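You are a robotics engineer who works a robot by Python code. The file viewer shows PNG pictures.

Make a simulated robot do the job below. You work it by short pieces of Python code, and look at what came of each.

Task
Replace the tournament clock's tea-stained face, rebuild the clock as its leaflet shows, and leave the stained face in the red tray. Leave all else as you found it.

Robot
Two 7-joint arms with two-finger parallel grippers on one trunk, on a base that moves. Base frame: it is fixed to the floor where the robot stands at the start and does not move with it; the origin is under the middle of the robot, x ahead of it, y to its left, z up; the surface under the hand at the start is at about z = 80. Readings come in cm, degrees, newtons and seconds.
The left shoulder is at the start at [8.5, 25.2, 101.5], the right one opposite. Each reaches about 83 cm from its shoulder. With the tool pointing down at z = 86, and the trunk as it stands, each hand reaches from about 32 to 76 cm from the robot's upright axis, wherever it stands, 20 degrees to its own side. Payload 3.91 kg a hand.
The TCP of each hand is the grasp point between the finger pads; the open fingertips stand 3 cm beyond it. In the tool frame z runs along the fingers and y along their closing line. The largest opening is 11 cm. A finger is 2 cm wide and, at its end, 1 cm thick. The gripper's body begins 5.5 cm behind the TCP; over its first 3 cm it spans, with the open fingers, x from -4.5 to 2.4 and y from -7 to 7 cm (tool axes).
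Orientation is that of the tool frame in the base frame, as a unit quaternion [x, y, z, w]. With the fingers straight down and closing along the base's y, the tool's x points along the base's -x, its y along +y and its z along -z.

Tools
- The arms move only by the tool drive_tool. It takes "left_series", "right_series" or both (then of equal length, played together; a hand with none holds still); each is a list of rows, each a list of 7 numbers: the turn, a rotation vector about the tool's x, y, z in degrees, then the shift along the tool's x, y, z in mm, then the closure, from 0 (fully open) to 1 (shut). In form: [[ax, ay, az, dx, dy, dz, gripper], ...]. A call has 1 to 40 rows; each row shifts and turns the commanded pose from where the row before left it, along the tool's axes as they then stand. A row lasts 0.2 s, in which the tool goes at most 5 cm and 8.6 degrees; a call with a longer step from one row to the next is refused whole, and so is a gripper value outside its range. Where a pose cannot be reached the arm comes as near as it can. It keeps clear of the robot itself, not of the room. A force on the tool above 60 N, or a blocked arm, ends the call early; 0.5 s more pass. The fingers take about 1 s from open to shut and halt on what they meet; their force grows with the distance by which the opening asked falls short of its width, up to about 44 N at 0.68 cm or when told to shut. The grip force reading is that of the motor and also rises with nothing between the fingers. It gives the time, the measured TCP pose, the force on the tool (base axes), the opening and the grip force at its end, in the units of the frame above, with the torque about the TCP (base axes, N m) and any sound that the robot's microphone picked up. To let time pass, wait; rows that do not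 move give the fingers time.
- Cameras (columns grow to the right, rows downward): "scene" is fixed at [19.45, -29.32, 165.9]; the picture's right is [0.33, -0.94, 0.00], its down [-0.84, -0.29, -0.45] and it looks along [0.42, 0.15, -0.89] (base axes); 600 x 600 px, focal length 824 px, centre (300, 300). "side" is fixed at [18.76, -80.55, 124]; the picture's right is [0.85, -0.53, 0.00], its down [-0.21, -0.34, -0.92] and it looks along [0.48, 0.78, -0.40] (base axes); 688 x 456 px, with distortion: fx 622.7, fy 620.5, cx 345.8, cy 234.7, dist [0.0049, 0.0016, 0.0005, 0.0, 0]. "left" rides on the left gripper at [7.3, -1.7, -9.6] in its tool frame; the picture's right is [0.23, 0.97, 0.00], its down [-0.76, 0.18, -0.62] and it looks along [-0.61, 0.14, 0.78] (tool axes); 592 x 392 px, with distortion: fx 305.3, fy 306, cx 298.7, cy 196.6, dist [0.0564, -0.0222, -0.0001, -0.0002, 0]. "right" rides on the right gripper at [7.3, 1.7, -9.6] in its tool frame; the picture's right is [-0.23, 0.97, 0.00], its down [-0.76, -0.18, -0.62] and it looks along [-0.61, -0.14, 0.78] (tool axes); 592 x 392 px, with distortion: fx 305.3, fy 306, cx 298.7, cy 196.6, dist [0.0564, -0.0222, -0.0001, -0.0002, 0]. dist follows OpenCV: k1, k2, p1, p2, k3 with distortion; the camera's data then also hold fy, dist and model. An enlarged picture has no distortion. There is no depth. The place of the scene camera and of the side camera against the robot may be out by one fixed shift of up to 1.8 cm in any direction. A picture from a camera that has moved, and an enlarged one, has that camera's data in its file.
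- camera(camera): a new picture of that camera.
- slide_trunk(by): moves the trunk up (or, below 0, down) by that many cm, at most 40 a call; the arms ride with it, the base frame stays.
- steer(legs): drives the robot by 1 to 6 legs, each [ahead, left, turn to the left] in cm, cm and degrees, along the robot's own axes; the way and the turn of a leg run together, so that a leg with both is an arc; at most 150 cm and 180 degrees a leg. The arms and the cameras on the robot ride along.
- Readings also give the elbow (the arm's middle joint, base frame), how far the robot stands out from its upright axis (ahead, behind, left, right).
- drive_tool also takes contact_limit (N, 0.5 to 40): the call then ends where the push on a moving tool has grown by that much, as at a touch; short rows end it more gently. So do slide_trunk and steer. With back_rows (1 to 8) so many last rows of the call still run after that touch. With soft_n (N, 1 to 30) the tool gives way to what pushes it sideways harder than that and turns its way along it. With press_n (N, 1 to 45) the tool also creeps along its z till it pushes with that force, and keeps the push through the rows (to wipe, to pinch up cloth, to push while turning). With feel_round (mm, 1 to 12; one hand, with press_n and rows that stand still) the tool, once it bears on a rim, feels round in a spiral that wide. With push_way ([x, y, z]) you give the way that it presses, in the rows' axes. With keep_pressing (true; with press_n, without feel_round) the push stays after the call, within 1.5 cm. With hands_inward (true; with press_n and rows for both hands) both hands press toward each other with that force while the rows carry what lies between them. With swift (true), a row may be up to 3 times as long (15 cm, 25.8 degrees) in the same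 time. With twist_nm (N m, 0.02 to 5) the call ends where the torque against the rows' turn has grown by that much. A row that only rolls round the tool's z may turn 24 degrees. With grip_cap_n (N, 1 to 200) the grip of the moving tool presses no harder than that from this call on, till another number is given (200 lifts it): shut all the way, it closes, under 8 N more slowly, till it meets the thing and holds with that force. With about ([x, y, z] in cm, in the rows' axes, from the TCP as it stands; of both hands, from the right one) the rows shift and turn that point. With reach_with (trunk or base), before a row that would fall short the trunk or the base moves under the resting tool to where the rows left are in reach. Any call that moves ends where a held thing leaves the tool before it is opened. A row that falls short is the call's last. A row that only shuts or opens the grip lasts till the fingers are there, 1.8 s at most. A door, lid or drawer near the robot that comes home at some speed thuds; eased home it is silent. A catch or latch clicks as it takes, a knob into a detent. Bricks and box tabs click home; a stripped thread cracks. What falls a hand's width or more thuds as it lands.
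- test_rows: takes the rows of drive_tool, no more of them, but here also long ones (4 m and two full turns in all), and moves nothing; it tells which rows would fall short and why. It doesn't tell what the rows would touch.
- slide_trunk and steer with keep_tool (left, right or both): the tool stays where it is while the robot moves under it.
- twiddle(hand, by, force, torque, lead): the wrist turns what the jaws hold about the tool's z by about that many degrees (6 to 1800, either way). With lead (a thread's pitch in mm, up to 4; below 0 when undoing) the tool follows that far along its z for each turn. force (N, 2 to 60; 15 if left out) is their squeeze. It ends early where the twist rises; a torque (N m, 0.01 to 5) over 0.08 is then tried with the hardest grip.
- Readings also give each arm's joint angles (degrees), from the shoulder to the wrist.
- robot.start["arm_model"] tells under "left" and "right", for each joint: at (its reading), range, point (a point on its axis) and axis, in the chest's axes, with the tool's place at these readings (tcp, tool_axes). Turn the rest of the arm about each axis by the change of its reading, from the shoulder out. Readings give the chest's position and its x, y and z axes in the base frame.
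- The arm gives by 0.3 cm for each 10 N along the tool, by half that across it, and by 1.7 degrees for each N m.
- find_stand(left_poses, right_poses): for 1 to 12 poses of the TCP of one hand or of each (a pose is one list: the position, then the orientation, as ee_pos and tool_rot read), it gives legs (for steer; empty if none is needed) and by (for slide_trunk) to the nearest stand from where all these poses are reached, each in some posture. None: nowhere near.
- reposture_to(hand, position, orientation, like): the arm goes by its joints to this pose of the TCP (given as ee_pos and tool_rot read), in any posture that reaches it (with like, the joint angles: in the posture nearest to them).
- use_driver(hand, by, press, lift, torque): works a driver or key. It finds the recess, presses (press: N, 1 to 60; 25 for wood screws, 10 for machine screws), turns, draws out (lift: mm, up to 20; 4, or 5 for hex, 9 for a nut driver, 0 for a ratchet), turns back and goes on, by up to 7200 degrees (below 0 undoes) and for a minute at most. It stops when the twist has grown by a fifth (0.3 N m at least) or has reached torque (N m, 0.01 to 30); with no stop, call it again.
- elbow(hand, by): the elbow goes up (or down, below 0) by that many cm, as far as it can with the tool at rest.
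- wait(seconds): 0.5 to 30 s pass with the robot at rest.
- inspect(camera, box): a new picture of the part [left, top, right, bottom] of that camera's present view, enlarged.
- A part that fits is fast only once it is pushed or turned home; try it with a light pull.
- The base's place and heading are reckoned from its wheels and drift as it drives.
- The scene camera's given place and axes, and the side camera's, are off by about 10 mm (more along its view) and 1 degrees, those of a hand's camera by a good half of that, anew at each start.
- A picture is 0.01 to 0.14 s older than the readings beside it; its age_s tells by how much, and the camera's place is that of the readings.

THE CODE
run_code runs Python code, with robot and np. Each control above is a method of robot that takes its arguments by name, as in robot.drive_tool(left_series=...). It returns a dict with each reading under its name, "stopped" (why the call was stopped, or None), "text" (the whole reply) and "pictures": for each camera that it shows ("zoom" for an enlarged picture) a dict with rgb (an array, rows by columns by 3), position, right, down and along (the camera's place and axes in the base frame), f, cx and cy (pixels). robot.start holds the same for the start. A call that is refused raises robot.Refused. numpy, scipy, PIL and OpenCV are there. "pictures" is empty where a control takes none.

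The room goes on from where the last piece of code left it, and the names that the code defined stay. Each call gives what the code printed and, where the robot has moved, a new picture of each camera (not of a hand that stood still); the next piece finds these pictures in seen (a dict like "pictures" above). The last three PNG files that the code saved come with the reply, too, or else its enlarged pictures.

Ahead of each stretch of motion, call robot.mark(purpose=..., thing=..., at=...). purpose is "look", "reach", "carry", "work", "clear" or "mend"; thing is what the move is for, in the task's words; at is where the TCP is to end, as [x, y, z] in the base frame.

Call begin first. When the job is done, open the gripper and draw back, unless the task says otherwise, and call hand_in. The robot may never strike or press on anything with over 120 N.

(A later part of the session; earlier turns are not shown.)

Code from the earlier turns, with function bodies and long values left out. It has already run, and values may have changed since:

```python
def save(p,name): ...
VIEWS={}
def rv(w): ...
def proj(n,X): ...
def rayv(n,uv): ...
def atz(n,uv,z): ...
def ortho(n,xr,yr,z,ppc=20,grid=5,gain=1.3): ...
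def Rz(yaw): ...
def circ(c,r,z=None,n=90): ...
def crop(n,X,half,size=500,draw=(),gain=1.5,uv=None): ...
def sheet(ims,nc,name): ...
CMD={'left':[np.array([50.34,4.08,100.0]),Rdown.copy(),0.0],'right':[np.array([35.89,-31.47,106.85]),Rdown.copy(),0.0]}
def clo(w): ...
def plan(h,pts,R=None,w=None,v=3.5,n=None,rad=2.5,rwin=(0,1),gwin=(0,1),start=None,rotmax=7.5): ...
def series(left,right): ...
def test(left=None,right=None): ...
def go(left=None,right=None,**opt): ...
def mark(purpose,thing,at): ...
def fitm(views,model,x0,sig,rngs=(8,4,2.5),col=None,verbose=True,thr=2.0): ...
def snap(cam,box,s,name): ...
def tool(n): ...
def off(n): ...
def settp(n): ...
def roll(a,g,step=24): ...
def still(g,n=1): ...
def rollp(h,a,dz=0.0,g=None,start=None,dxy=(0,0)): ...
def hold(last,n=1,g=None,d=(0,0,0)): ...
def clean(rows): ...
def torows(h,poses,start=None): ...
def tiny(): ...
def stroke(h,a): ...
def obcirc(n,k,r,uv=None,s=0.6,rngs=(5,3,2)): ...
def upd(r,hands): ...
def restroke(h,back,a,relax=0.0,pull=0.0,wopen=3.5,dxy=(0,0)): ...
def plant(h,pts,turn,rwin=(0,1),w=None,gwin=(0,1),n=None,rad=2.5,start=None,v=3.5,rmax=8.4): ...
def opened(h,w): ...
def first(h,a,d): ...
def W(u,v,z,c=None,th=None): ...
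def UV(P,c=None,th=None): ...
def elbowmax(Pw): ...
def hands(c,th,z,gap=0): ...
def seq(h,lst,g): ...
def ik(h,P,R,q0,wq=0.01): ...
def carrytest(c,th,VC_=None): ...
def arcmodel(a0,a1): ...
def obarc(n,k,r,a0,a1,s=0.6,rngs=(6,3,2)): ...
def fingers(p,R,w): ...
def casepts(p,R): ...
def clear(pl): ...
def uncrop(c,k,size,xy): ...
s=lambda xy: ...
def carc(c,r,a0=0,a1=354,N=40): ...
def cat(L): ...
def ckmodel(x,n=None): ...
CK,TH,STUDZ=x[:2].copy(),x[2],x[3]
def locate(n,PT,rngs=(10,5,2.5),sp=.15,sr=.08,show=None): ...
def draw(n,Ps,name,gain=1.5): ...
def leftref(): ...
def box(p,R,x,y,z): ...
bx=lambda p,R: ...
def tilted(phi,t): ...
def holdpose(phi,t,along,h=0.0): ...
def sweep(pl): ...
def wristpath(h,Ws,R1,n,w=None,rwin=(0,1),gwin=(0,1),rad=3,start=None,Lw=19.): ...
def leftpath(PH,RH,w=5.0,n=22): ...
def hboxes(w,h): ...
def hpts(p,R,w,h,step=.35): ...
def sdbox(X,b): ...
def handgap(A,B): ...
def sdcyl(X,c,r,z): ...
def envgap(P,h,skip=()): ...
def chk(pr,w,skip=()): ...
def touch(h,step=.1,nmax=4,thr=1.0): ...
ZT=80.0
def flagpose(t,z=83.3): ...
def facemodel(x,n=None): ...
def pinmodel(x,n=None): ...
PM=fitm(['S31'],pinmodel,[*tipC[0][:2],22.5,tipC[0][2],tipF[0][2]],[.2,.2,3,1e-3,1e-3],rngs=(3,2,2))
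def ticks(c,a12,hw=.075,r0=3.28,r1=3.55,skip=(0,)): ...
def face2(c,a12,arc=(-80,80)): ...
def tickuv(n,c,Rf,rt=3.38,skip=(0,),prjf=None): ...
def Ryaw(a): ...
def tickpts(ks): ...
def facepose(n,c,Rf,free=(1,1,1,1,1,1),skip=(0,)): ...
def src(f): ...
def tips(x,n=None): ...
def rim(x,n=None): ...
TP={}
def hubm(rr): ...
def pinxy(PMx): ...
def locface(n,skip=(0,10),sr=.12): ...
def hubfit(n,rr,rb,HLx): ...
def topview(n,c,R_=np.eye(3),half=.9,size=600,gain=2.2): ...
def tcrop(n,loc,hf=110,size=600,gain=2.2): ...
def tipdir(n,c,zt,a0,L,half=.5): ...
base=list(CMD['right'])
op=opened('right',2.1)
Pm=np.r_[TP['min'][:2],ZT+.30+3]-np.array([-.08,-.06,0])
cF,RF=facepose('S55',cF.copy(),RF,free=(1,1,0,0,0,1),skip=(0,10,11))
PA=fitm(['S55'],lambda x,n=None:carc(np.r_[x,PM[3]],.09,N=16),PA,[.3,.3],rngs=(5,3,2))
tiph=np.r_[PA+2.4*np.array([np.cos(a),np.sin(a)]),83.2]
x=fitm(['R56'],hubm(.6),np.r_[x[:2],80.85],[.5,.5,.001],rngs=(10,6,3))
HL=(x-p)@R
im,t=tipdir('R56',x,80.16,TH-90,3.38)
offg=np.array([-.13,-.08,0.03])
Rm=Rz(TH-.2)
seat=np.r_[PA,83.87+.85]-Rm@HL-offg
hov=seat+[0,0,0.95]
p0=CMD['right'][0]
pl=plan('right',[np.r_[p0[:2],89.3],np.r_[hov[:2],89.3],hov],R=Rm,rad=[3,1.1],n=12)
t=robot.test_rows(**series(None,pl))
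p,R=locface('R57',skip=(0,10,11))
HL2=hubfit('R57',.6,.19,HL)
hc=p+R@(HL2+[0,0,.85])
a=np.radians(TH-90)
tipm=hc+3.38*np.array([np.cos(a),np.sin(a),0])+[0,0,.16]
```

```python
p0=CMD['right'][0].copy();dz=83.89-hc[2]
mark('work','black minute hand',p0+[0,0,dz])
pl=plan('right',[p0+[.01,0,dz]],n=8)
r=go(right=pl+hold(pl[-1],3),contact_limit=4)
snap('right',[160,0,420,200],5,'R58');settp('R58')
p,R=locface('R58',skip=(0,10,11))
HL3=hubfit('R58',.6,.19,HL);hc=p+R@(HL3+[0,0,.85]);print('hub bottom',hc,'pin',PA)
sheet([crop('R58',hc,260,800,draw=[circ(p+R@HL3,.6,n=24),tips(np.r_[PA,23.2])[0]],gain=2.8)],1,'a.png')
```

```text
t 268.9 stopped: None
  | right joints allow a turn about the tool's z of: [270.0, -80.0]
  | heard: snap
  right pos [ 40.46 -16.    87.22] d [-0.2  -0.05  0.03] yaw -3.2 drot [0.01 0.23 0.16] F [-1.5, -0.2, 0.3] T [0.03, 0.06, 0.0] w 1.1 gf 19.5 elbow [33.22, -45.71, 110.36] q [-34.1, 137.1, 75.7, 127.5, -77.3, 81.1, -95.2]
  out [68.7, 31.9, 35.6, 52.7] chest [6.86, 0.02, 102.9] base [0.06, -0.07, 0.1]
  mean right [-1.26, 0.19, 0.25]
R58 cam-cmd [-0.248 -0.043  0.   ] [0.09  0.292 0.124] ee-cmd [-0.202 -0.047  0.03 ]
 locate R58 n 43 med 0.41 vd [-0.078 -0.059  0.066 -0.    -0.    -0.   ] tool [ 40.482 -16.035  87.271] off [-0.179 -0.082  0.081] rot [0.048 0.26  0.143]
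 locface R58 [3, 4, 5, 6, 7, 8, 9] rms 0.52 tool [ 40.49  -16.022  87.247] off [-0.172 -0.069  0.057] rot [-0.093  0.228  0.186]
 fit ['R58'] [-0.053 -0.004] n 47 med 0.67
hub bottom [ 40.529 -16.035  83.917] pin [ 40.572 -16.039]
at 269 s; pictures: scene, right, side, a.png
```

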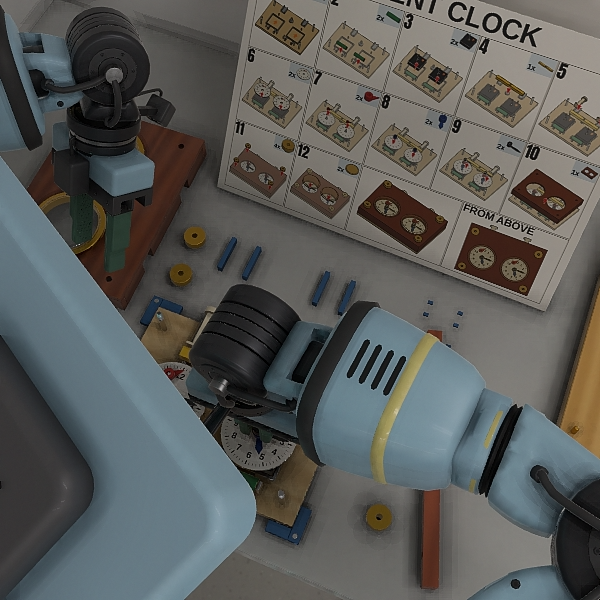

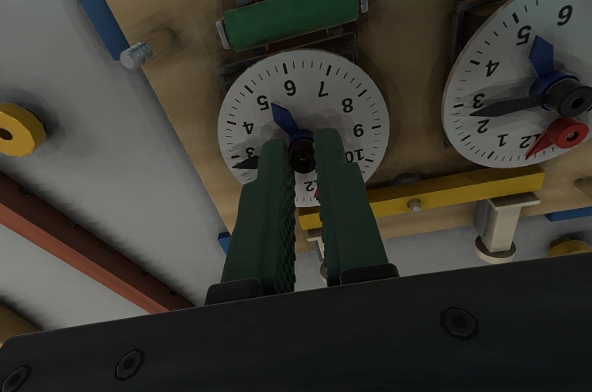

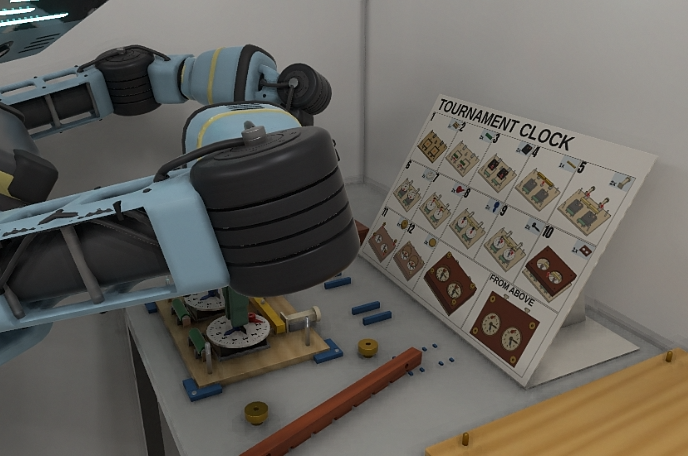

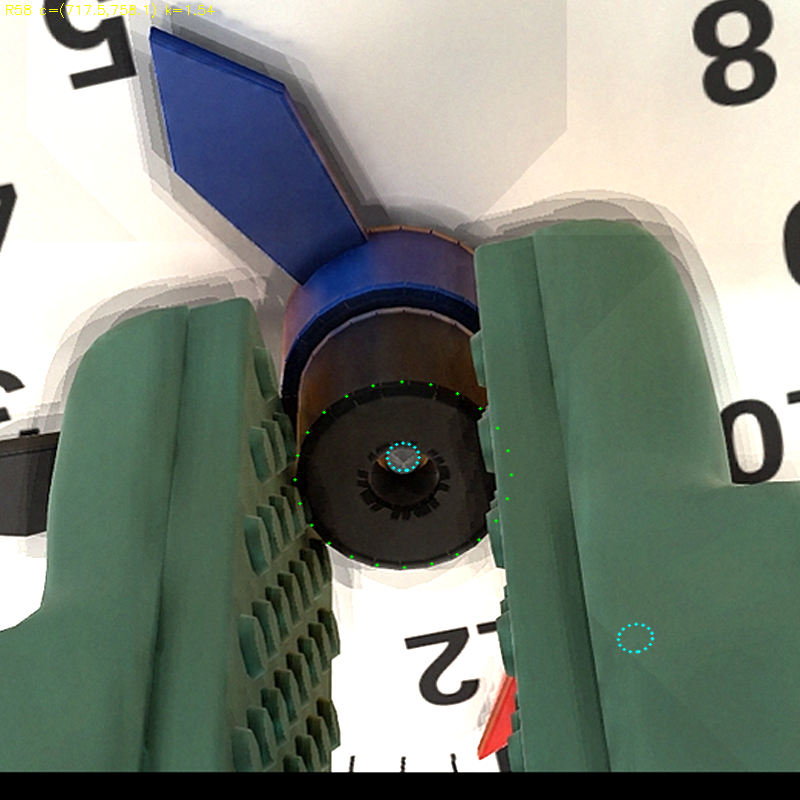

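```python
base=list(CMD['right']);base[0]=base[0]+[-.04,0,0]
r=go(right=hold(base,1,d=(0,0,-.08))+hold(base,3,d=(0,0,-.18)))
snap('right',[260,110,350,200],6,'R59');settp('R59')
r=go(right=hold(base,1,d=(0,0,0.02))+hold(base,3,d=(0,0,.17)))
snap('right',[260,110,350,200],6,'R60');settp('R60')
snap('side',[170,290,300,380],6,'D60')
cD,RD=facepose('D60',cF.copy(),RF,free=(1,0,1,1,1,1),skip=(0,10,11))
sheet([tcrop(n,HL,130,gain=3) for n in('R58','R59','R60')],3,'a.png')
snap('side',[220,320,460,456],6,'D61');snap('scene',[390,280,490,600],5,'S61')
save(np.clip(VIEWS['D61']['rgb']*1.5,0,255).astype(np.uint8),'b.png')
for n in ('S0','D0','s0','d0','S5','S7','S9','S12','D12','S16','S20','S24','S28','S28f','R0','r0'): print(n,VIEWS[n]['rgb'].shape,round(VIEWS[n]['f']),np.round(proj(n,np.array([[57,-30,80],[33,-38,80]]))).tolist())
```

```text
t 269.8 stopped: None
  | right joints allow a turn about the tool's z of: [270.0, -80.0]
  right pos [ 40.44 -15.99  87.2 ] d [-0.18 -0.04  0.19] yaw -3.2 drot [-0.   -0.    0.16] F [-0.5, -0.3, 4.3] T [-0.01, 0.02, 0.01] w 1.1 gf 19.7 elbow [33.22, -45.71, 110.36] q [-34.1, 137.1, 75.6, 127.6, -77.5, 81.0, -95.1]
  out [68.7, 31.9, 35.6, 52.7] chest [6.84, 0.02, 102.9] base [0.06, -0.07, 0.1]
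  mean right [-0.49, -0.84, 5.11]
R59 cam-cmd [-0.088 -0.06   0.084] [0.021 0.119 0.16 ] ee-cmd [-0.182 -0.037  0.19 ]
t 270.7 stopped: None
  | right joints allow a turn about the tool's z of: [270.0, -80.0]
  right pos [ 40.66 -16.    87.28] d [ 0.04 -0.05 -0.08] yaw -3.2 drot [0.   0.11 0.16] F [0.8, 0.0, -0.5] T [0.02, -0.01, -0.01] w 1.1 gf 19.9 elbow [33.41, -46.0, 110.68] q [-33.9, 137.1, 75.7, 127.6, -77.2, 81.0, -95.1]
  out [68.7, 31.9, 35.6, 52.7] chest [6.87, 0.02, 102.9] base [0.06, -0.07, 0.1]
  mean right [0.4, -0.23, -0.26]
R60 cam-cmd [-0.045  0.022 -0.118] [0.038 0.133 0.312] ee-cmd [ 0.038 -0.047 -0.08 ]
 face D60 8 rms 0.22 [ 40.607 -16.047  83.03 ] tilt [ 0.101 -0.035] a12 -3.38
S0 (1680, 1440, 3) 2473 [[924.0, 1042.0], [963.0, 1748.0]]
D0 (1320, 2160, 3) 2491 [[1105.0, 1096.0], [494.0, 1562.0]]
s0 (600, 600, 3) 824 [[428.0, 347.0], [441.0, 583.0]]
d0 (456, 688, 3) 623 [[406.0, 364.0], [254.0, 480.0]]
S5 (1350, 1300, 3) 4121 [[1539.0, 336.0], [1606.0, 1513.0]]
S7 (1440, 1200, 3) 3297 [[1231.0, 589.0], [1285.0, 1530.0]]
S9 (1440, 1200, 3) 3297 [[1231.0, 589.0], [1285.0, 1530.0]]
S12 (1560, 1500, 3) 4945 [[1787.0, 344.0], [1867.0, 1755.0]]
D12 (1080, 1620, 3) 3736 [[1657.0, 743.0], [741.0, 1443.0]]
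S16 (800, 800, 3) 3297 [[1711.0, 1389.0], [1765.0, 2330.0]]
S20 (720, 720, 3) 4945 [[1367.0, -196.0], [1447.0, 1215.0]]
S24 (720, 720, 3) 4945 [[1367.0, -196.0], [1447.0, 1215.0]]
S28 (720, 720, 3) 4945 [[1367.0, -196.0], [1447.0, 1215.0]]
S28f (600, 660, 3) 4945 [[887.0, 644.0], [967.0, 2055.0]]
R0 (1200, 1848, 3) 1221 [[845.0, 765.0], [401.0, 96.0]]
r0 (392, 592, 3) 305 [[341.0, 191.0], [230.0, 24.0]]
at 271 s; pictures: scene, side, a.png, b.png
```

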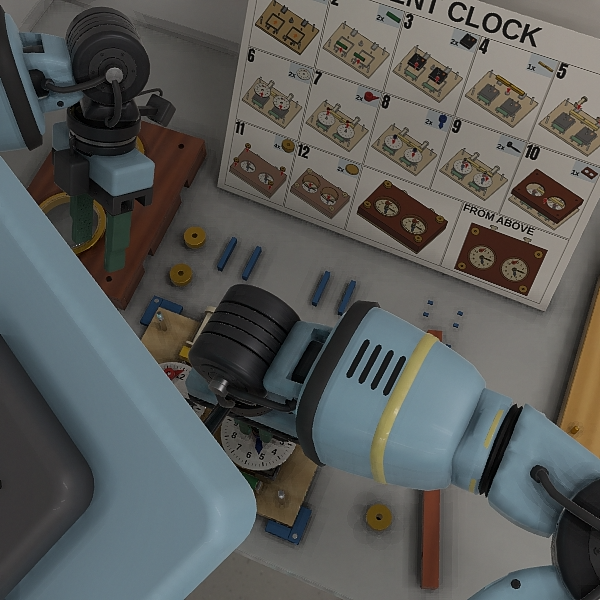

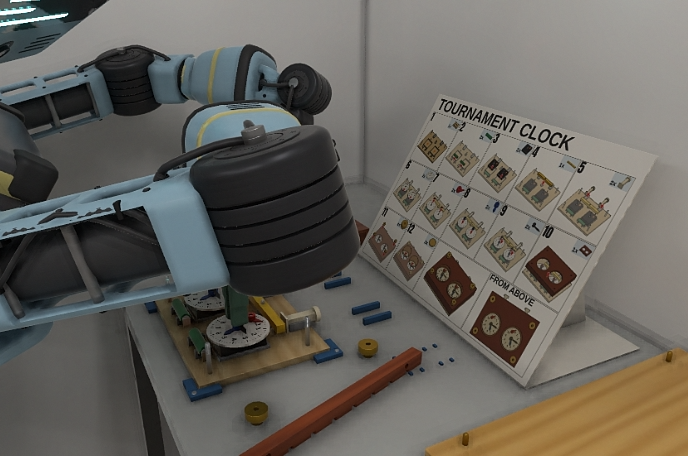

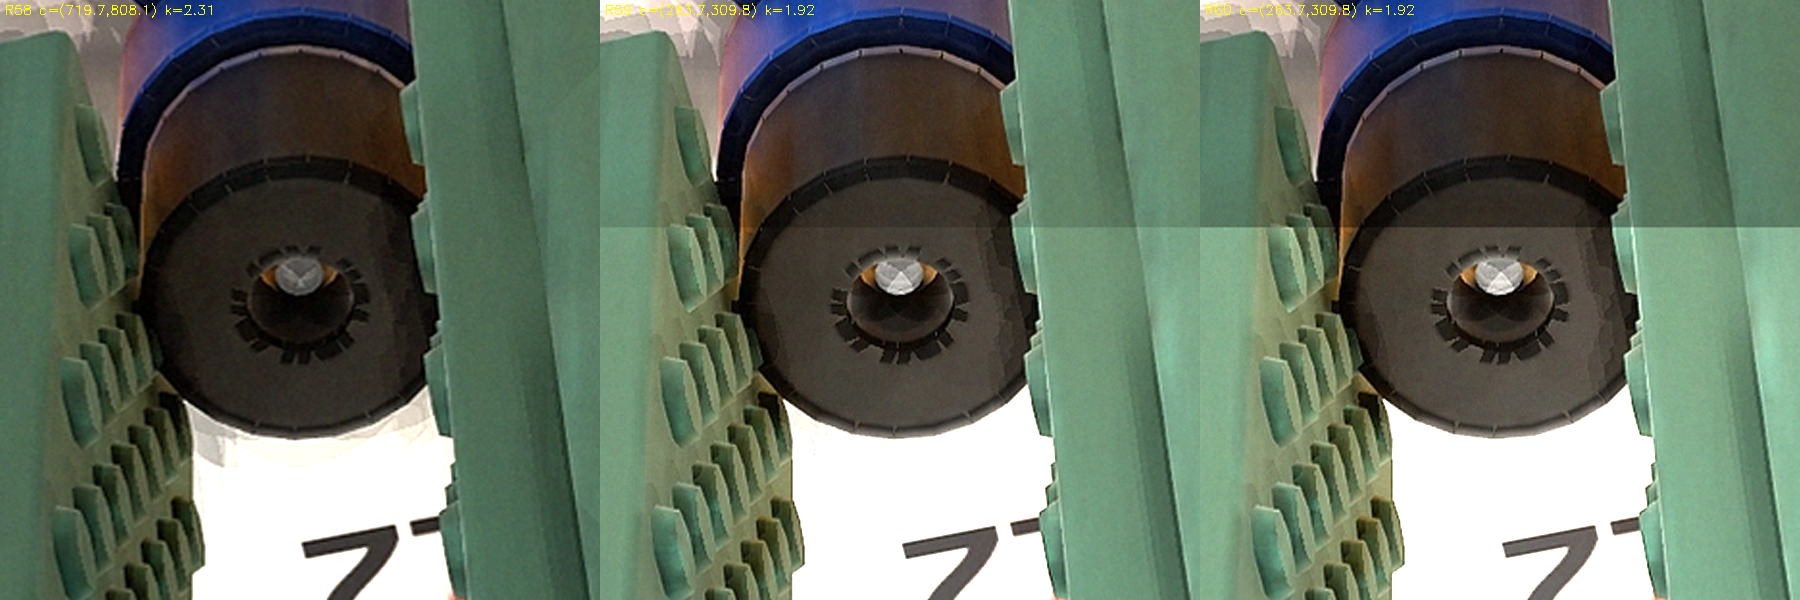

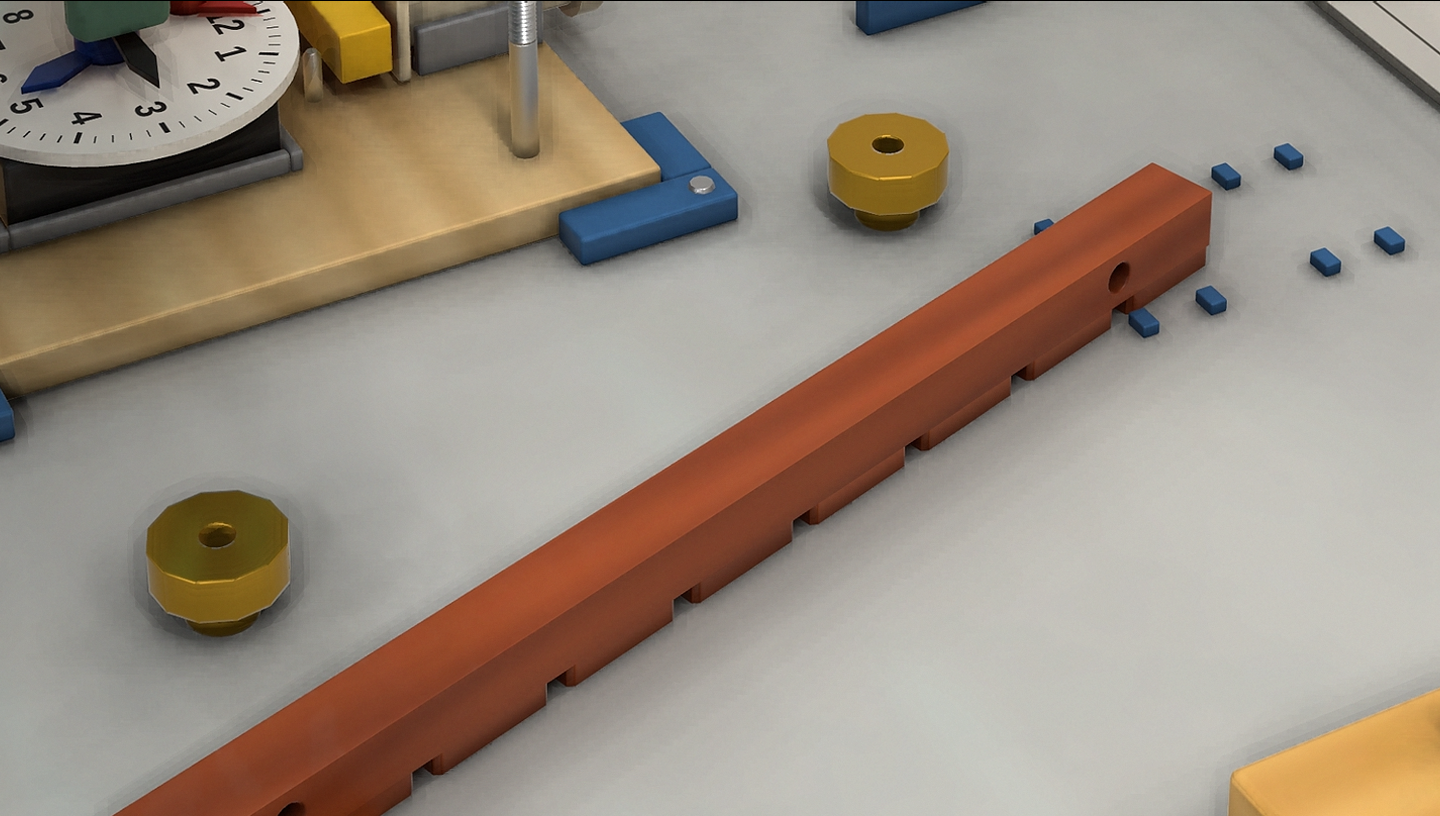

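```python
r=go(right=hold(base,2,d=(0,0,0.0)))
mark('clear','black minute hand',CMD['right'][0])
r=go(right=opened('right',2.0),grip_cap_n=200)
snap('side',[170,290,300,380],6,'D62')
cD,RD=facepose('D62',cF.copy(),RF,free=(1,0,1,1,1,1),skip=(0,10,11))
X=np.array([52,-31.5,80.6])
sheet([crop('D0',X,330,900,gain=1.5),crop('D61',X,330*1.5,900,gain=1.5)],2,'a.png')
X=np.array([46,-33.5,80.6])
sheet([crop('S0',X,420,900,gain=1.7),crop('R0',X,520,900,gain=1.7)],2,'b.png')
```

```text
t 271.2 stopped: None
  | right joints allow a turn about the tool's z of: [270.0, -80.0]
  right pos [ 40.46 -16.04  87.31] d [-0.16 -0.09  0.12] yaw -3.2 drot [0.12 0.11 0.16] F [-0.2, 0.1, -0.8] T [0.01, -0.01, 0.02] w 1.1 gf 19.9 elbow [33.26, -45.68, 110.16] q [-34.0, 137.1, 75.6, 127.6, -77.4, 80.9, -95.1]
  out [68.7, 31.9, 35.6, 52.8] chest [6.86, 0.02, 102.9] base [0.06, -0.07, 0.1]
t 271.8 stopped: None
  | right joints allow a turn about the tool's z of: [270.0, -80.0]
  right pos [ 40.47 -16.03  87.32] d [-0.15 -0.08  0.13] yaw -3.2 drot [0.12 0.11 0.16] F [-0.6, -0.2, 0.0] T [0.01, 0.01, 0.05] w 2.0 gf 0.1 elbow [33.26, -45.68, 110.16] q [-34.0, 137.1, 75.6, 127.6, -77.4, 80.9, -95.1]
  out [68.7, 31.9, 35.6, 52.7] chest [6.87, 0.02, 102.9] base [0.06, -0.07, 0.1]
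  mean right [-0.19, 0.01, -0.14]
 face D62 8 rms 0.14 [ 40.603 -16.047  82.95 ] tilt [-0.055 -0.011] a12 -3.32
at 272 s; pictures: scene, right, side, a.png, b.png
```

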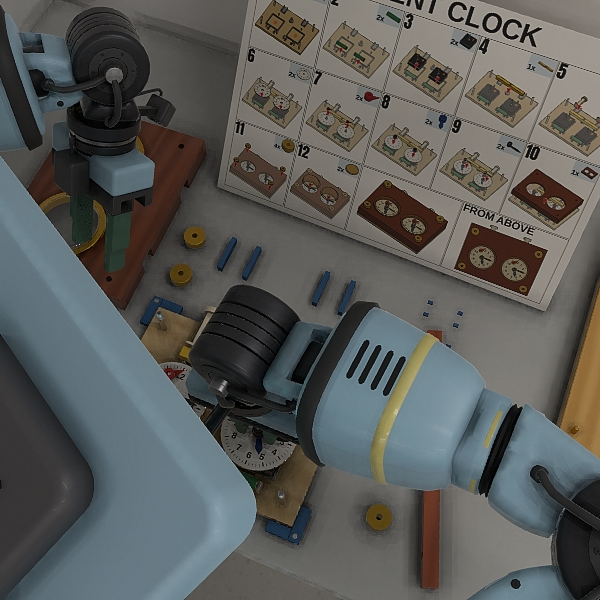

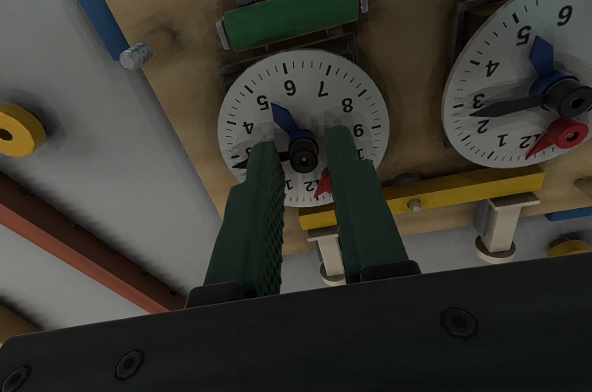

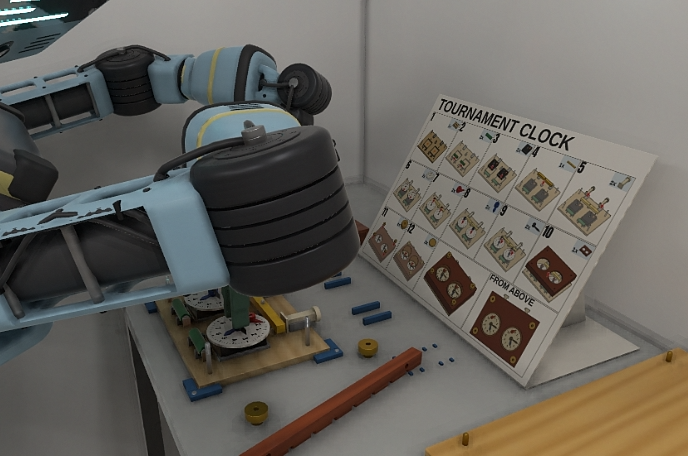

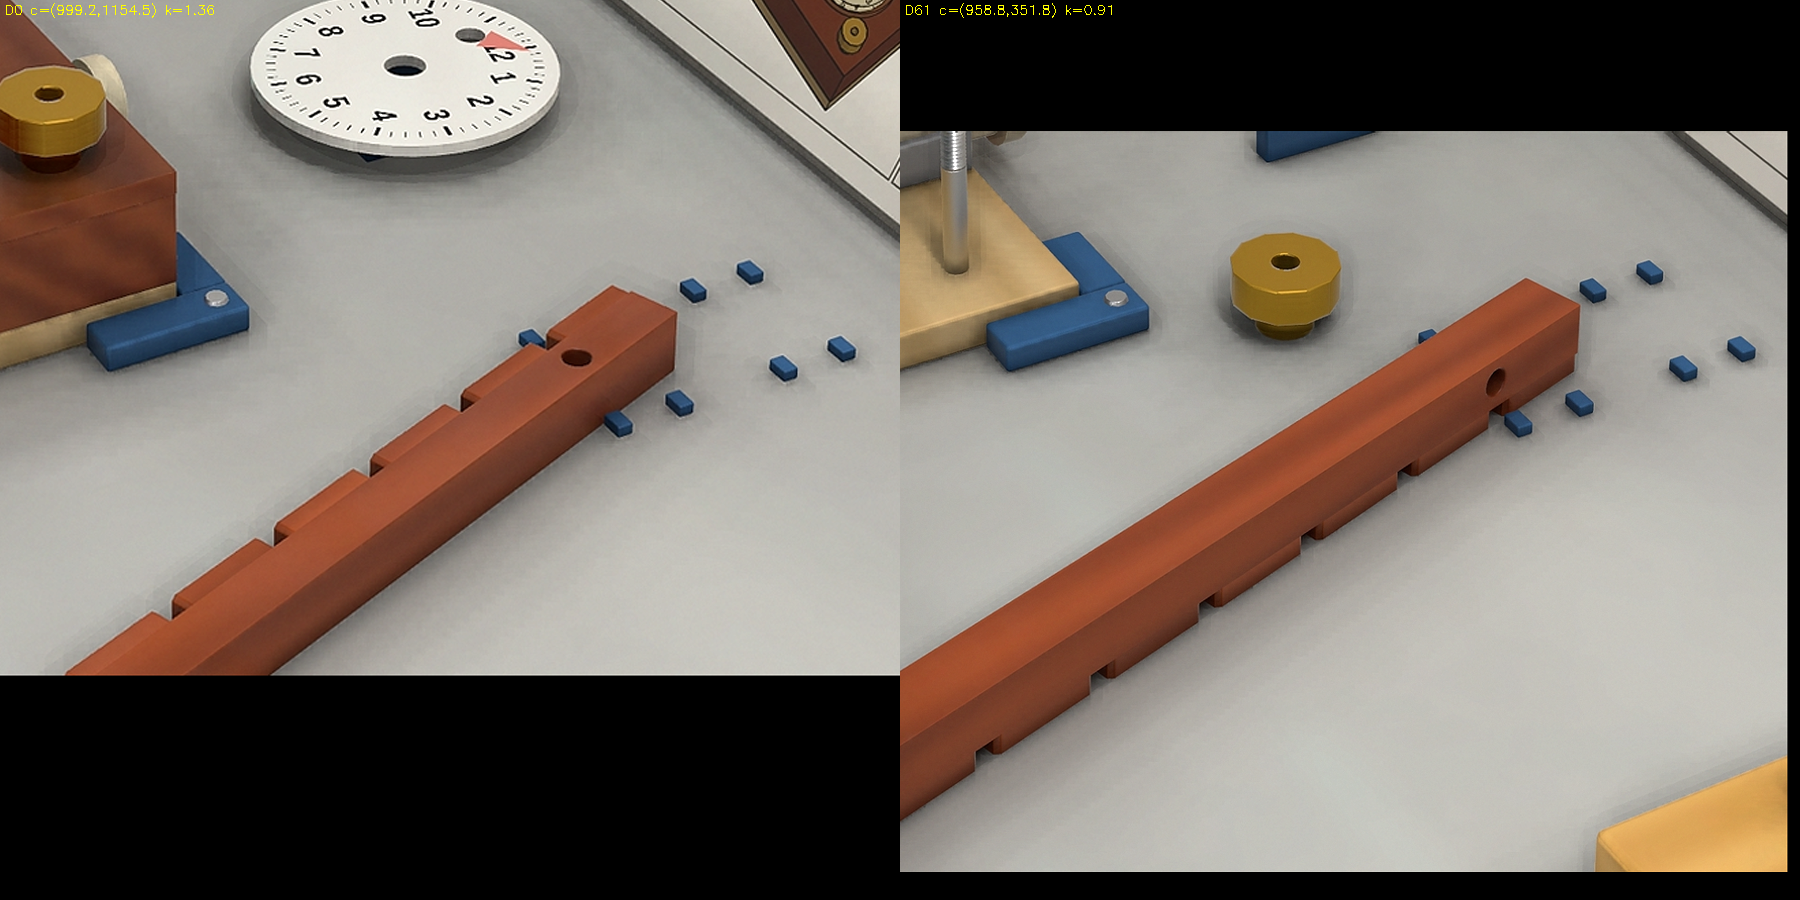

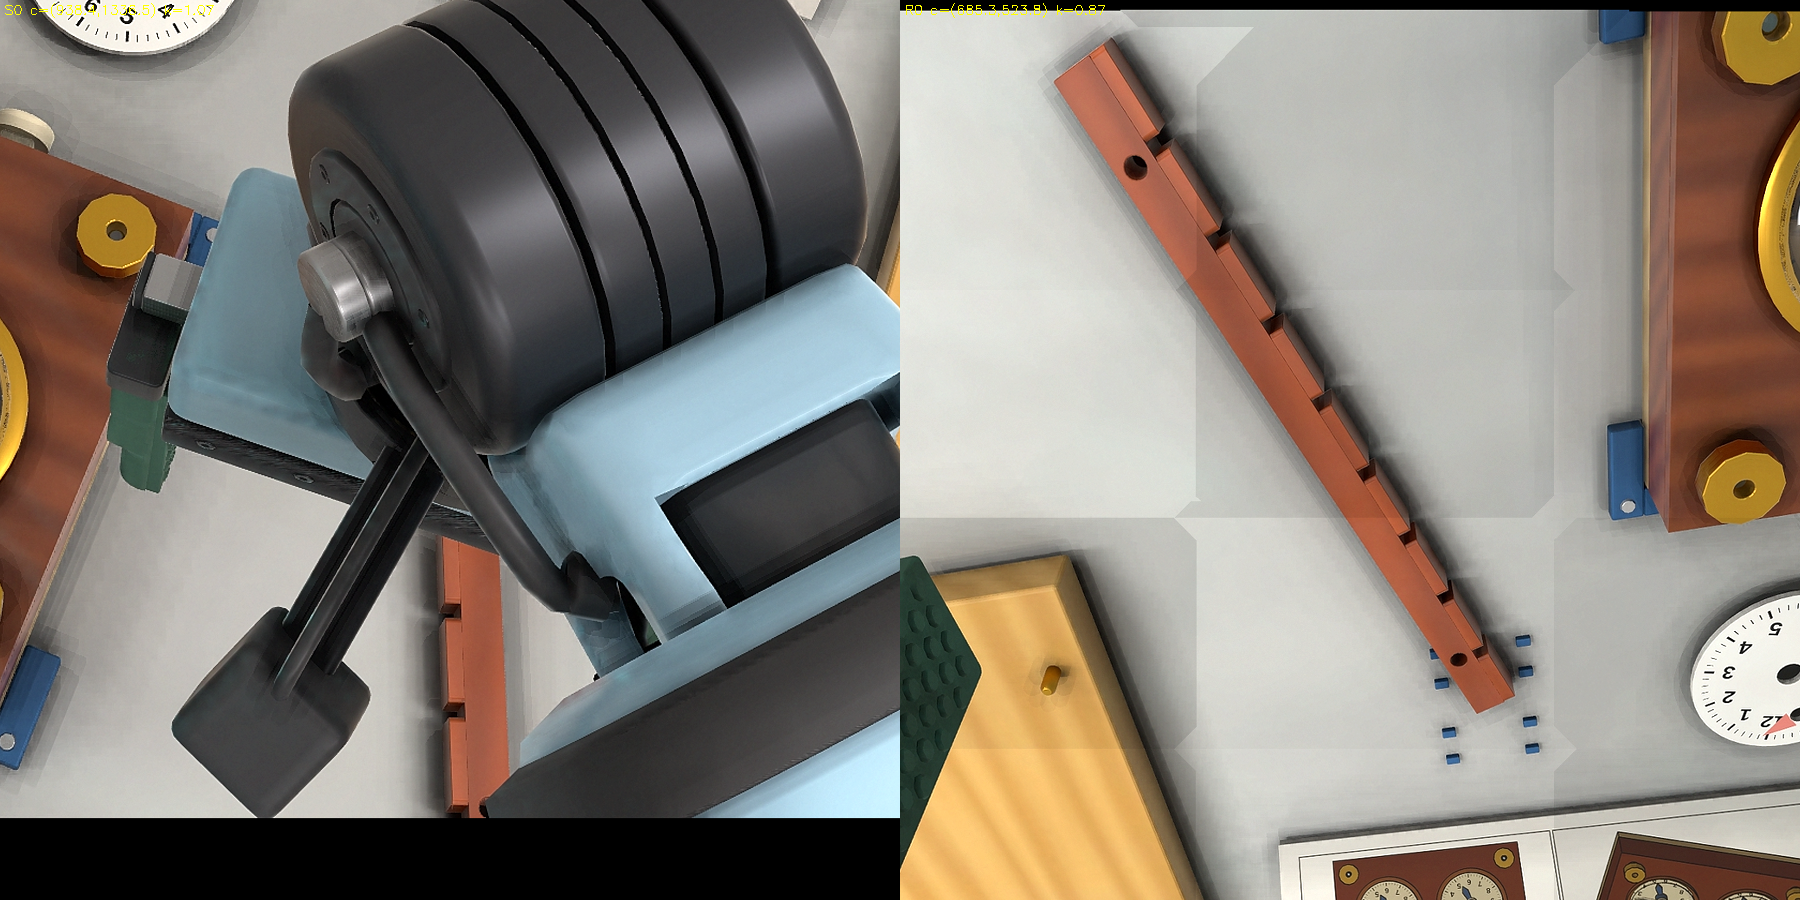

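```python
X=np.array([52,-31.5,80.6]);cD0=proj('D0',X);cD61=proj('D61',X);k0=900/660;k1=900/990
X2=np.array([46,-33.5,80.6]);cR0=proj('R0',X2);kR=900/1040
def hz(n,uvb,uvt):
    B=atz(n,uvb,ZT);o,d=rayv(n,uvt);t=((B[:2]-o[:2])@d[:2])/(d[:2]@d[:2]);return B,(o+t*d)[2]-ZT
B,h0=hz('D0',uncrop(cD0,k0,900,(675,371)),uncrop(cD0,k0,900,(677,313)));print('orig far -y corner',B,'h',h0)
for nm,xy,z in (('top-y',(677,313),h0),('main+y',(633,291),h0),('teeth',(612,286),h0-.1)): print(nm,atz('D0',uncrop(cD0,k0,900,xy),ZT+z))
for nm,xy in (('near-y',(154,81)),('near main+y',(189,56)),('far-y',(577,713))): print(nm,atz('R0',uncrop(cR0,kR,900,xy),ZT+h0))
B,h1=hz('D61',uncrop(cD61,k1,900,(675,372)),uncrop(cD61,k1,900,(680,305)));print('now far -y corner',B,'h',h1)
for nm,xy in (('top-y',(680,305)),('top+y',(625,278))): print(nm,atz('D61',uncrop(cD61,k1,900,xy),ZT+h1))
def barm(x,n=None):
    # top rectangle: centre xy, dir, L, w, h
    a=np.radians(x[2]);e=np.array([np.cos(a),np.sin(a),0]);f=np.array([-e[1],e[0],0]);c=np.r_[x[:2],ZT+x[5]]
    s=np.linspace(-.48,.48,40)[:,None];t=np.linspace(-.35,.35,5)[:,None]
    P=[c+s*x[3]*e+f*x[4]/2,c+s*x[3]*e-f*x[4]/2,c+e*x[3]/2+t*x[4]*f,c-e*x[3]/2+t*x[4]*f];T=[np.tile(e,(40,1))]*2+[np.tile(f,(5,1))]*2
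    return np.vstack(P),np.vstack(T)
sheet([crop('S61',[34,-37,81],260,800,gain=1.7),crop('D61',[34,-37,81],300,800,gain=1.5)],2,'a.png')
```

```text
orig far -y corner [ 58.544 -30.999  80.   ] h 1.5603169712042302
top-y [ 58.523 -30.982  81.56 ]
main+y [ 58.209 -29.75   81.56 ]
teeth [ 58.015 -29.214  81.46 ]
near-y [ 32.535 -39.035  81.56 ]
near main+y [ 32.181 -37.847  81.56 ]
far-y [ 58.538 -30.874  81.56 ]
now far -y corner [ 58.52  -31.031  80.   ] h 1.8052889834690404
top-y [ 58.542 -31.049  81.805]
top+y [ 58.14  -29.52   81.805]
at 272 s; pictures: a.png
```

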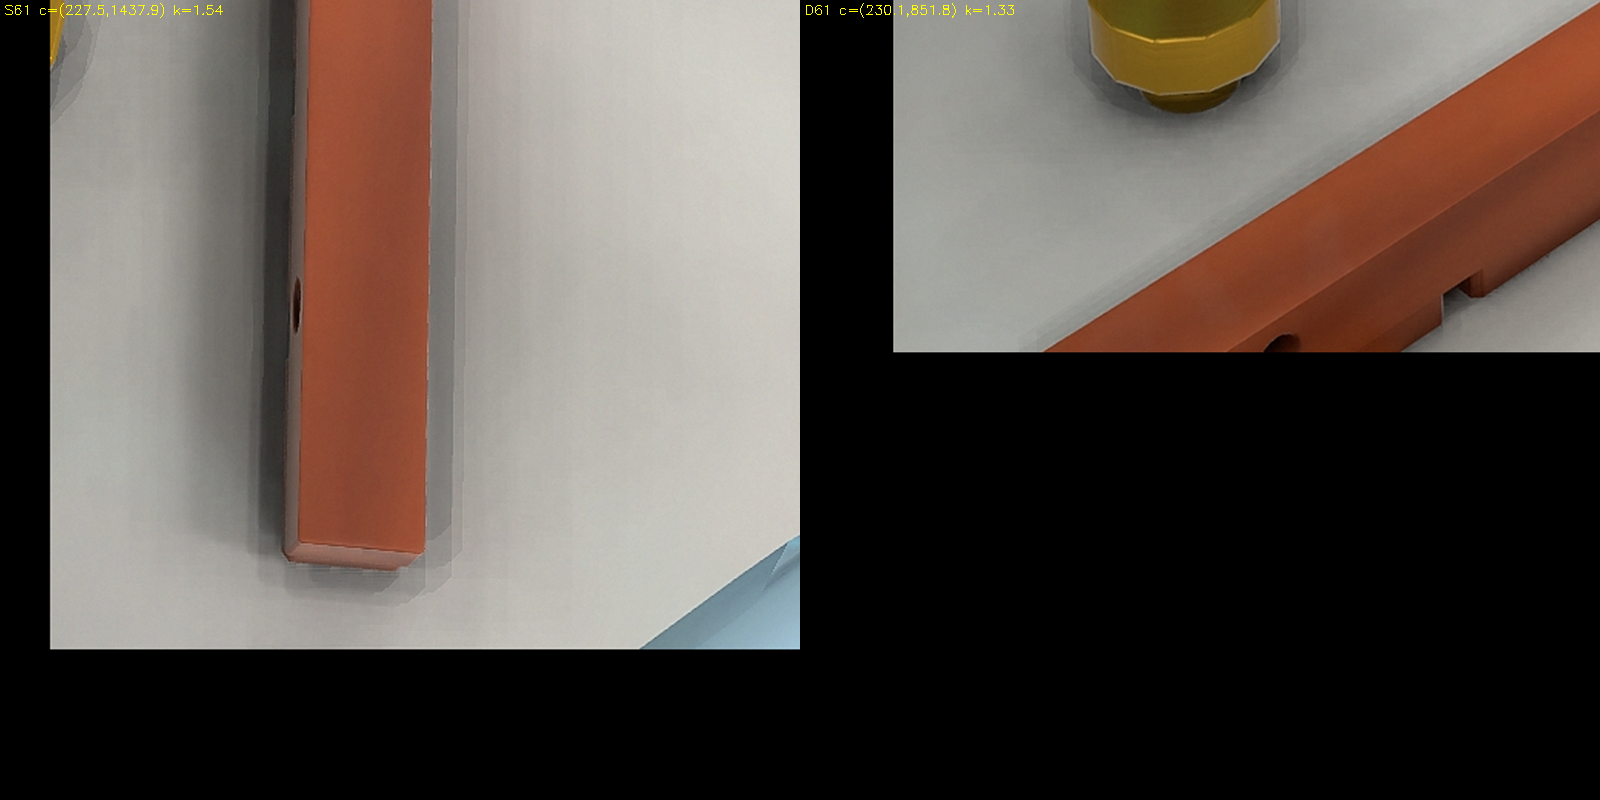

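```python
cS=proj('S61',[34,-37,81]);kS=800/520
n1=atz('S61',uncrop(cS,kS,800,(300,542)),81.8);n2=atz('S61',uncrop(cS,kS,800,(425,552)),81.8);print(n1,n2)
far=np.array([58.34,-30.28]);near=(n1+n2)[:2]/2;d=far-near
B0=np.r_[(far+near)/2,np.degrees(np.arctan2(d[1],d[0])),np.hypot(*d),1.58,1.8];print(B0)
BN=fitm(['D61','S61'],barm,B0,[.3,.3,1,.3,.1,.1],rngs=(5,3,2))
pegs=[atz('D61',q,80.3) for q in((1044,225),(1226,172),(1288,153),(1144,320),(1211,297),(1325,259),(1389,237))]
print(np.round(pegs,2))
print('R0 pegs',[np.round(atz('R0',uncrop(cR0,kR,900,q),80.3),2) for q in((623,640),(626,671),(630,721),(541,684))])
print('board',[np.round(atz('R0',uncrop(cR0,kR,900,q),z),1) for q,z in(((160,556),80),((158,583),81.5),((300,893),80),((20,572),80),((148,690),82.8))])
print('board D',[np.round(atz('d0',q,81.5),1) for q in((426,449),(668,351))])
print(hboxes(2.0,'right'))
draw('D61',[barm(BN)[0]],'a.png')
ortho_=ortho('s0',(28,70),(-62,-22),80,ppc=22) 
```

```text
[ 31.767 -36.188  81.8  ] [ 32.173 -37.702  81.8  ]
[ 45.155 -33.613  14.185  27.199   1.58    1.8  ]
 fit ['D61', 'S61'] [ 45.207 -33.565  14.313  27.342   1.592   1.72 ] n 122 med 0.03
[[ 56.24 -28.42  80.3 ]
 [ 60.73 -28.82  80.3 ]
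 [ 62.33 -28.93  80.3 ]
 [ 56.02 -32.21  80.3 ]
 [ 57.66 -32.28  80.3 ]
 [ 60.49 -32.44  80.3 ]
 [ 62.14 -32.51  80.3 ]]
R0 pegs [array([ 56.15, -28.46,  80.3 ]), array([ 57.8 , -28.53,  80.3 ]), array([ 60.63, -28.7 ,  80.3 ]), array([ 57.66, -32.15,  80.3 ])]
board [array([ 48.1, -45.6,  80. ]), array([ 48.4, -45.5,  81.5]), array([ 68.5, -46.4,  80. ]), array([ 47.5, -51.3,  80. ]), array([ 52.3, -47.3,  82.8])]
board D [array([ 48.7, -44.5,  81.5]), array([ 85.1, -46.4,  81.5])]
[[[ -1.     1.  ]
  [ -2.    -1.  ]
  [  0.2    3.  ]]

 [[ -1.1    1.1 ]
  [ -2.45  -1.  ]
  [ -5.5    0.2 ]]

 [[ -2.1    2.1 ]
  [ -2.6   -1.  ]
  [ -5.5   -3.  ]]

 [[ -1.     1.  ]
  [  1.     2.  ]
  [  0.2    3.  ]]

 [[ -1.1    1.1 ]
  [  1.     2.45]
  [ -5.5    0.2 ]]

 [[ -2.1    2.1 ]
  [  1.     2.6 ]
  [ -5.5   -3.  ]]

 [[ -2.3    2.3 ]
  [ -5.7    5.7 ]
  [-11.    -5.5 ]]

 [[ -4.6   -2.  ]
  [ -2.     2.  ]
  [-11.5   -6.2 ]]

 [[ -3.7    3.7 ]
  [ -3.7    3.7 ]
  [-15.   -10.5 ]]

 [[  6.3   10.3 ]
  [  0.1    3.7 ]
  [-13.    -8.7 ]]

 [[ -5.2    5.2 ]
  [ -5.2    5.2 ]
  [-24.   -14.  ]]]
at 272 s; pictures: a.png
```

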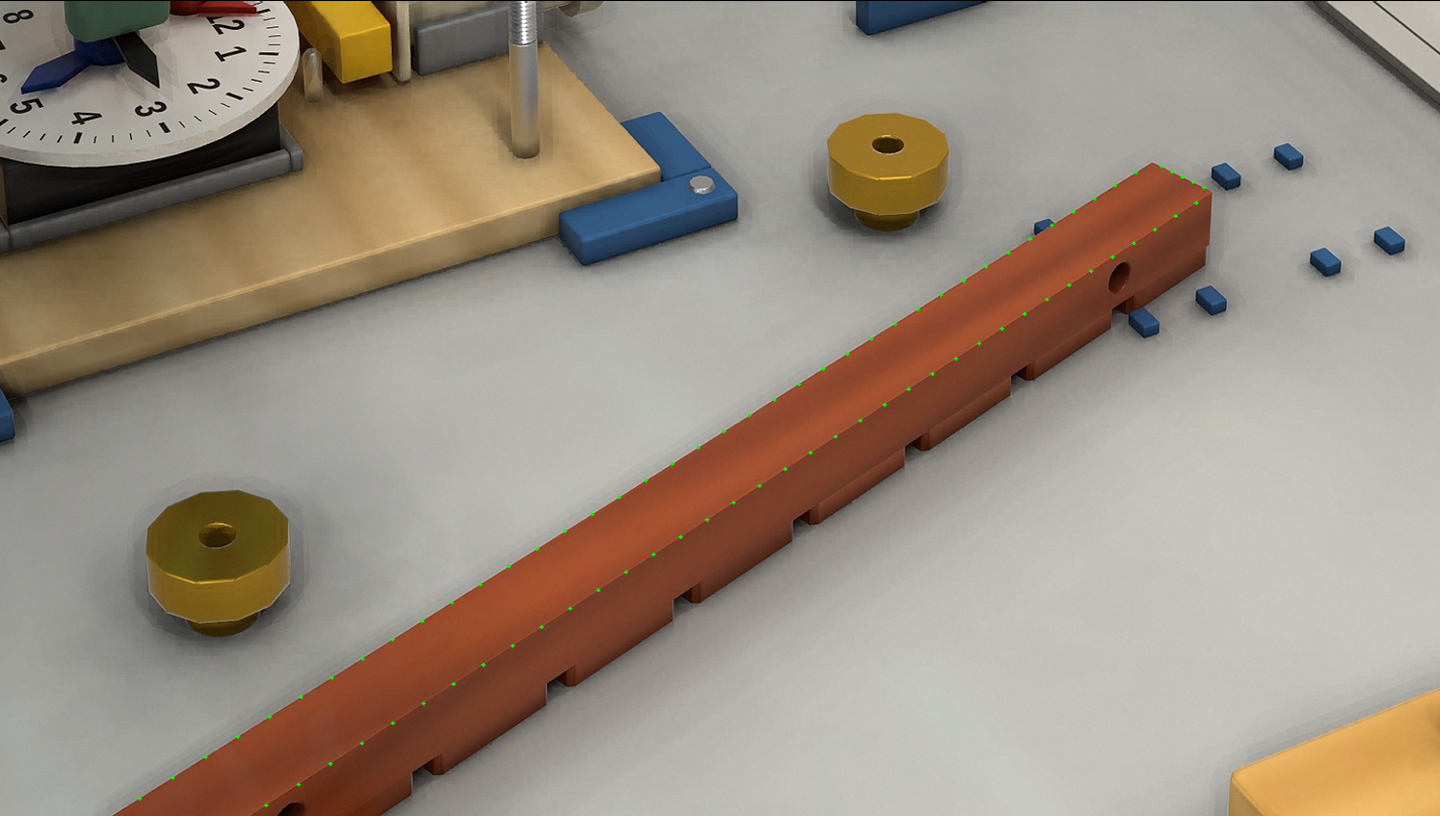

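```python
def ef(a): a=np.radians(a);e=np.array([np.cos(a),np.sin(a),0]);return e,np.array([-e[1],e[0],0])
e1,f1=ef(BN[2]);e0,f0=ef(17.3)
SG=-1.2;GD=.52;BH=1.78
cb1=np.r_[BN[:2],ZT]
Pg=cb1+SG*e1+[0,0,BH-GD+3];Rg=Rz(BN[2])
piv1=cb1+SG*e1-f1*.8
pivL=(piv1-Pg)@Rg
cb0=np.array([45.27,-34.14,ZT])-1.0*e0+.3*f0
piv0=cb0+SG*e0+.9*f0
TIP=52
def barpose(s,lift):
    a=BN[2]+(17.3-BN[2])*s;e,f=ef(a);R=rv(e*TIP*s)@Rz(a);pv=piv1+(piv0-piv1)*s+[0,0,lift]
    return pv-R@pivL,R
offB=np.array([-.08,-.06,0])
p0=CMD['right'][0]
plA=plan('right',[np.r_[p0[:2],89.4],np.r_[(Pg-offB)[:2],89.4],Pg-offB],R=Rg,w=3.0,rad=[1.5,3],rwin=(.17,.75),gwin=(.2,.5),n=13)
ss=[0,.04,.14,.28,.43,.58,.73,.86,.95,1,1,1];ll=[.3,.65,.8,.8,.8,.8,.8,.8,.7,.55,.35,.22]
plB=[(barpose(s,l)[0]-offB,barpose(s,l)[1],1.0) for s,l in zip(ss,ll)]
pe,Re,_=plB[-1]
print(Re[:,2],pe)
for q in plA: print(np.round(q[0],2),round(11*(1-q[2]),1),envgap(q,'right',skip=('face','fbl','dialR','table')))
board=np.array([[47.5,86],[-75,-44.3],[80,82.0]])
for q in plB:
    X=hpts(q[0]+offB,q[1],1.6,'right');print(np.round(q[0],2),'minz %.2f'%X[:,2].min(),'board %.2f'%sdbox(X,board).min(),'peg %.2f'%sdcyl(X,(52.3,-47.3),.4,83.6).min())
plC=plan('right',[pe-Re[:,2]*4],start=(pe,Re,clo(2.1)),n=5)
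t=test(right=plA+plB+plC)
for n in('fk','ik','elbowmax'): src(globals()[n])
```

```text
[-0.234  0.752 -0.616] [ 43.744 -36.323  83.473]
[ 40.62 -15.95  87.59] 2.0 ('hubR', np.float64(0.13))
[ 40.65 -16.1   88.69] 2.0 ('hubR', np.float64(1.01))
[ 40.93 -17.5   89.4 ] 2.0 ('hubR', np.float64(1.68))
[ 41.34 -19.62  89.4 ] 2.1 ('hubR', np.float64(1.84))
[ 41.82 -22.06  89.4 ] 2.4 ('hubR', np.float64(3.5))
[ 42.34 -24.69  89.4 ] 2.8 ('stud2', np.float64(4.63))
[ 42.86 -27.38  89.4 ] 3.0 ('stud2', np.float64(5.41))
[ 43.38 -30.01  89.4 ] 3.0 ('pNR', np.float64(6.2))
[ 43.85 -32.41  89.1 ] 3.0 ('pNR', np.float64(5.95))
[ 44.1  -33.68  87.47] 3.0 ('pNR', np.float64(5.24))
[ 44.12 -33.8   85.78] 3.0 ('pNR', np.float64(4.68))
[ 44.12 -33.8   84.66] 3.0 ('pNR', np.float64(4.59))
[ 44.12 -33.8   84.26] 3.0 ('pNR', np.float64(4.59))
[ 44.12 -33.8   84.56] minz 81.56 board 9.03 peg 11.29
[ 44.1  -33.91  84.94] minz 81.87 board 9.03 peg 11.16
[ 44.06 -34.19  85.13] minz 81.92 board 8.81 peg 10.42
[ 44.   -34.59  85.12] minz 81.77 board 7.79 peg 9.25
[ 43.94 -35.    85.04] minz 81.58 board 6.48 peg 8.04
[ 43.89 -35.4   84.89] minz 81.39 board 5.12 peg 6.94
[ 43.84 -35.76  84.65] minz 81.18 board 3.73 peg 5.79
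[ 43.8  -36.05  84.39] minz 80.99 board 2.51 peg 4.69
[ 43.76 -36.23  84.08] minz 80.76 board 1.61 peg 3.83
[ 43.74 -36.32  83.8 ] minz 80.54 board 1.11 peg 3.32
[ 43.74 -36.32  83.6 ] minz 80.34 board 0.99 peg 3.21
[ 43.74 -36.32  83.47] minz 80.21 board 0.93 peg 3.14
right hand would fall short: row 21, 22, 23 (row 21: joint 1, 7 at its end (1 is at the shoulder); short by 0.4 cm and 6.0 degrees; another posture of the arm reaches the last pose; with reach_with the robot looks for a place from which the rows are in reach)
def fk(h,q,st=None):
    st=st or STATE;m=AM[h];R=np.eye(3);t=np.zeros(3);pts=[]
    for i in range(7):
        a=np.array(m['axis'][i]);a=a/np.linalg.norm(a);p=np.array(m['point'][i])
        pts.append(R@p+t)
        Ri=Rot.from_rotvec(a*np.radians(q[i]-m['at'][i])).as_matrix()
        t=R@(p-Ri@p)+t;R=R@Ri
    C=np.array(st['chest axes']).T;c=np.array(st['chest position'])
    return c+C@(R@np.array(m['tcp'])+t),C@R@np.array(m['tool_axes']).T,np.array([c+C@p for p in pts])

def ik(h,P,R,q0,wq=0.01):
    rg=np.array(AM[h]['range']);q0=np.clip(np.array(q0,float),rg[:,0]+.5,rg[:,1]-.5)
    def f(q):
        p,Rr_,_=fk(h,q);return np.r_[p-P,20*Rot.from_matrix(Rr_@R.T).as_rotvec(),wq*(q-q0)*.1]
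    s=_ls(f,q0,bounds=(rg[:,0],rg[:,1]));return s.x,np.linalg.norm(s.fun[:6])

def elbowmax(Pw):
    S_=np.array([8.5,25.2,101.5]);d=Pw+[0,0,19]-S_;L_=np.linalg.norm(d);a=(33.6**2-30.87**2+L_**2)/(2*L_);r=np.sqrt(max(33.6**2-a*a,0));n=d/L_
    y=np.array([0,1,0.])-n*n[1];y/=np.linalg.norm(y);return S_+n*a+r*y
at 272 s; pictures: scene, side
```

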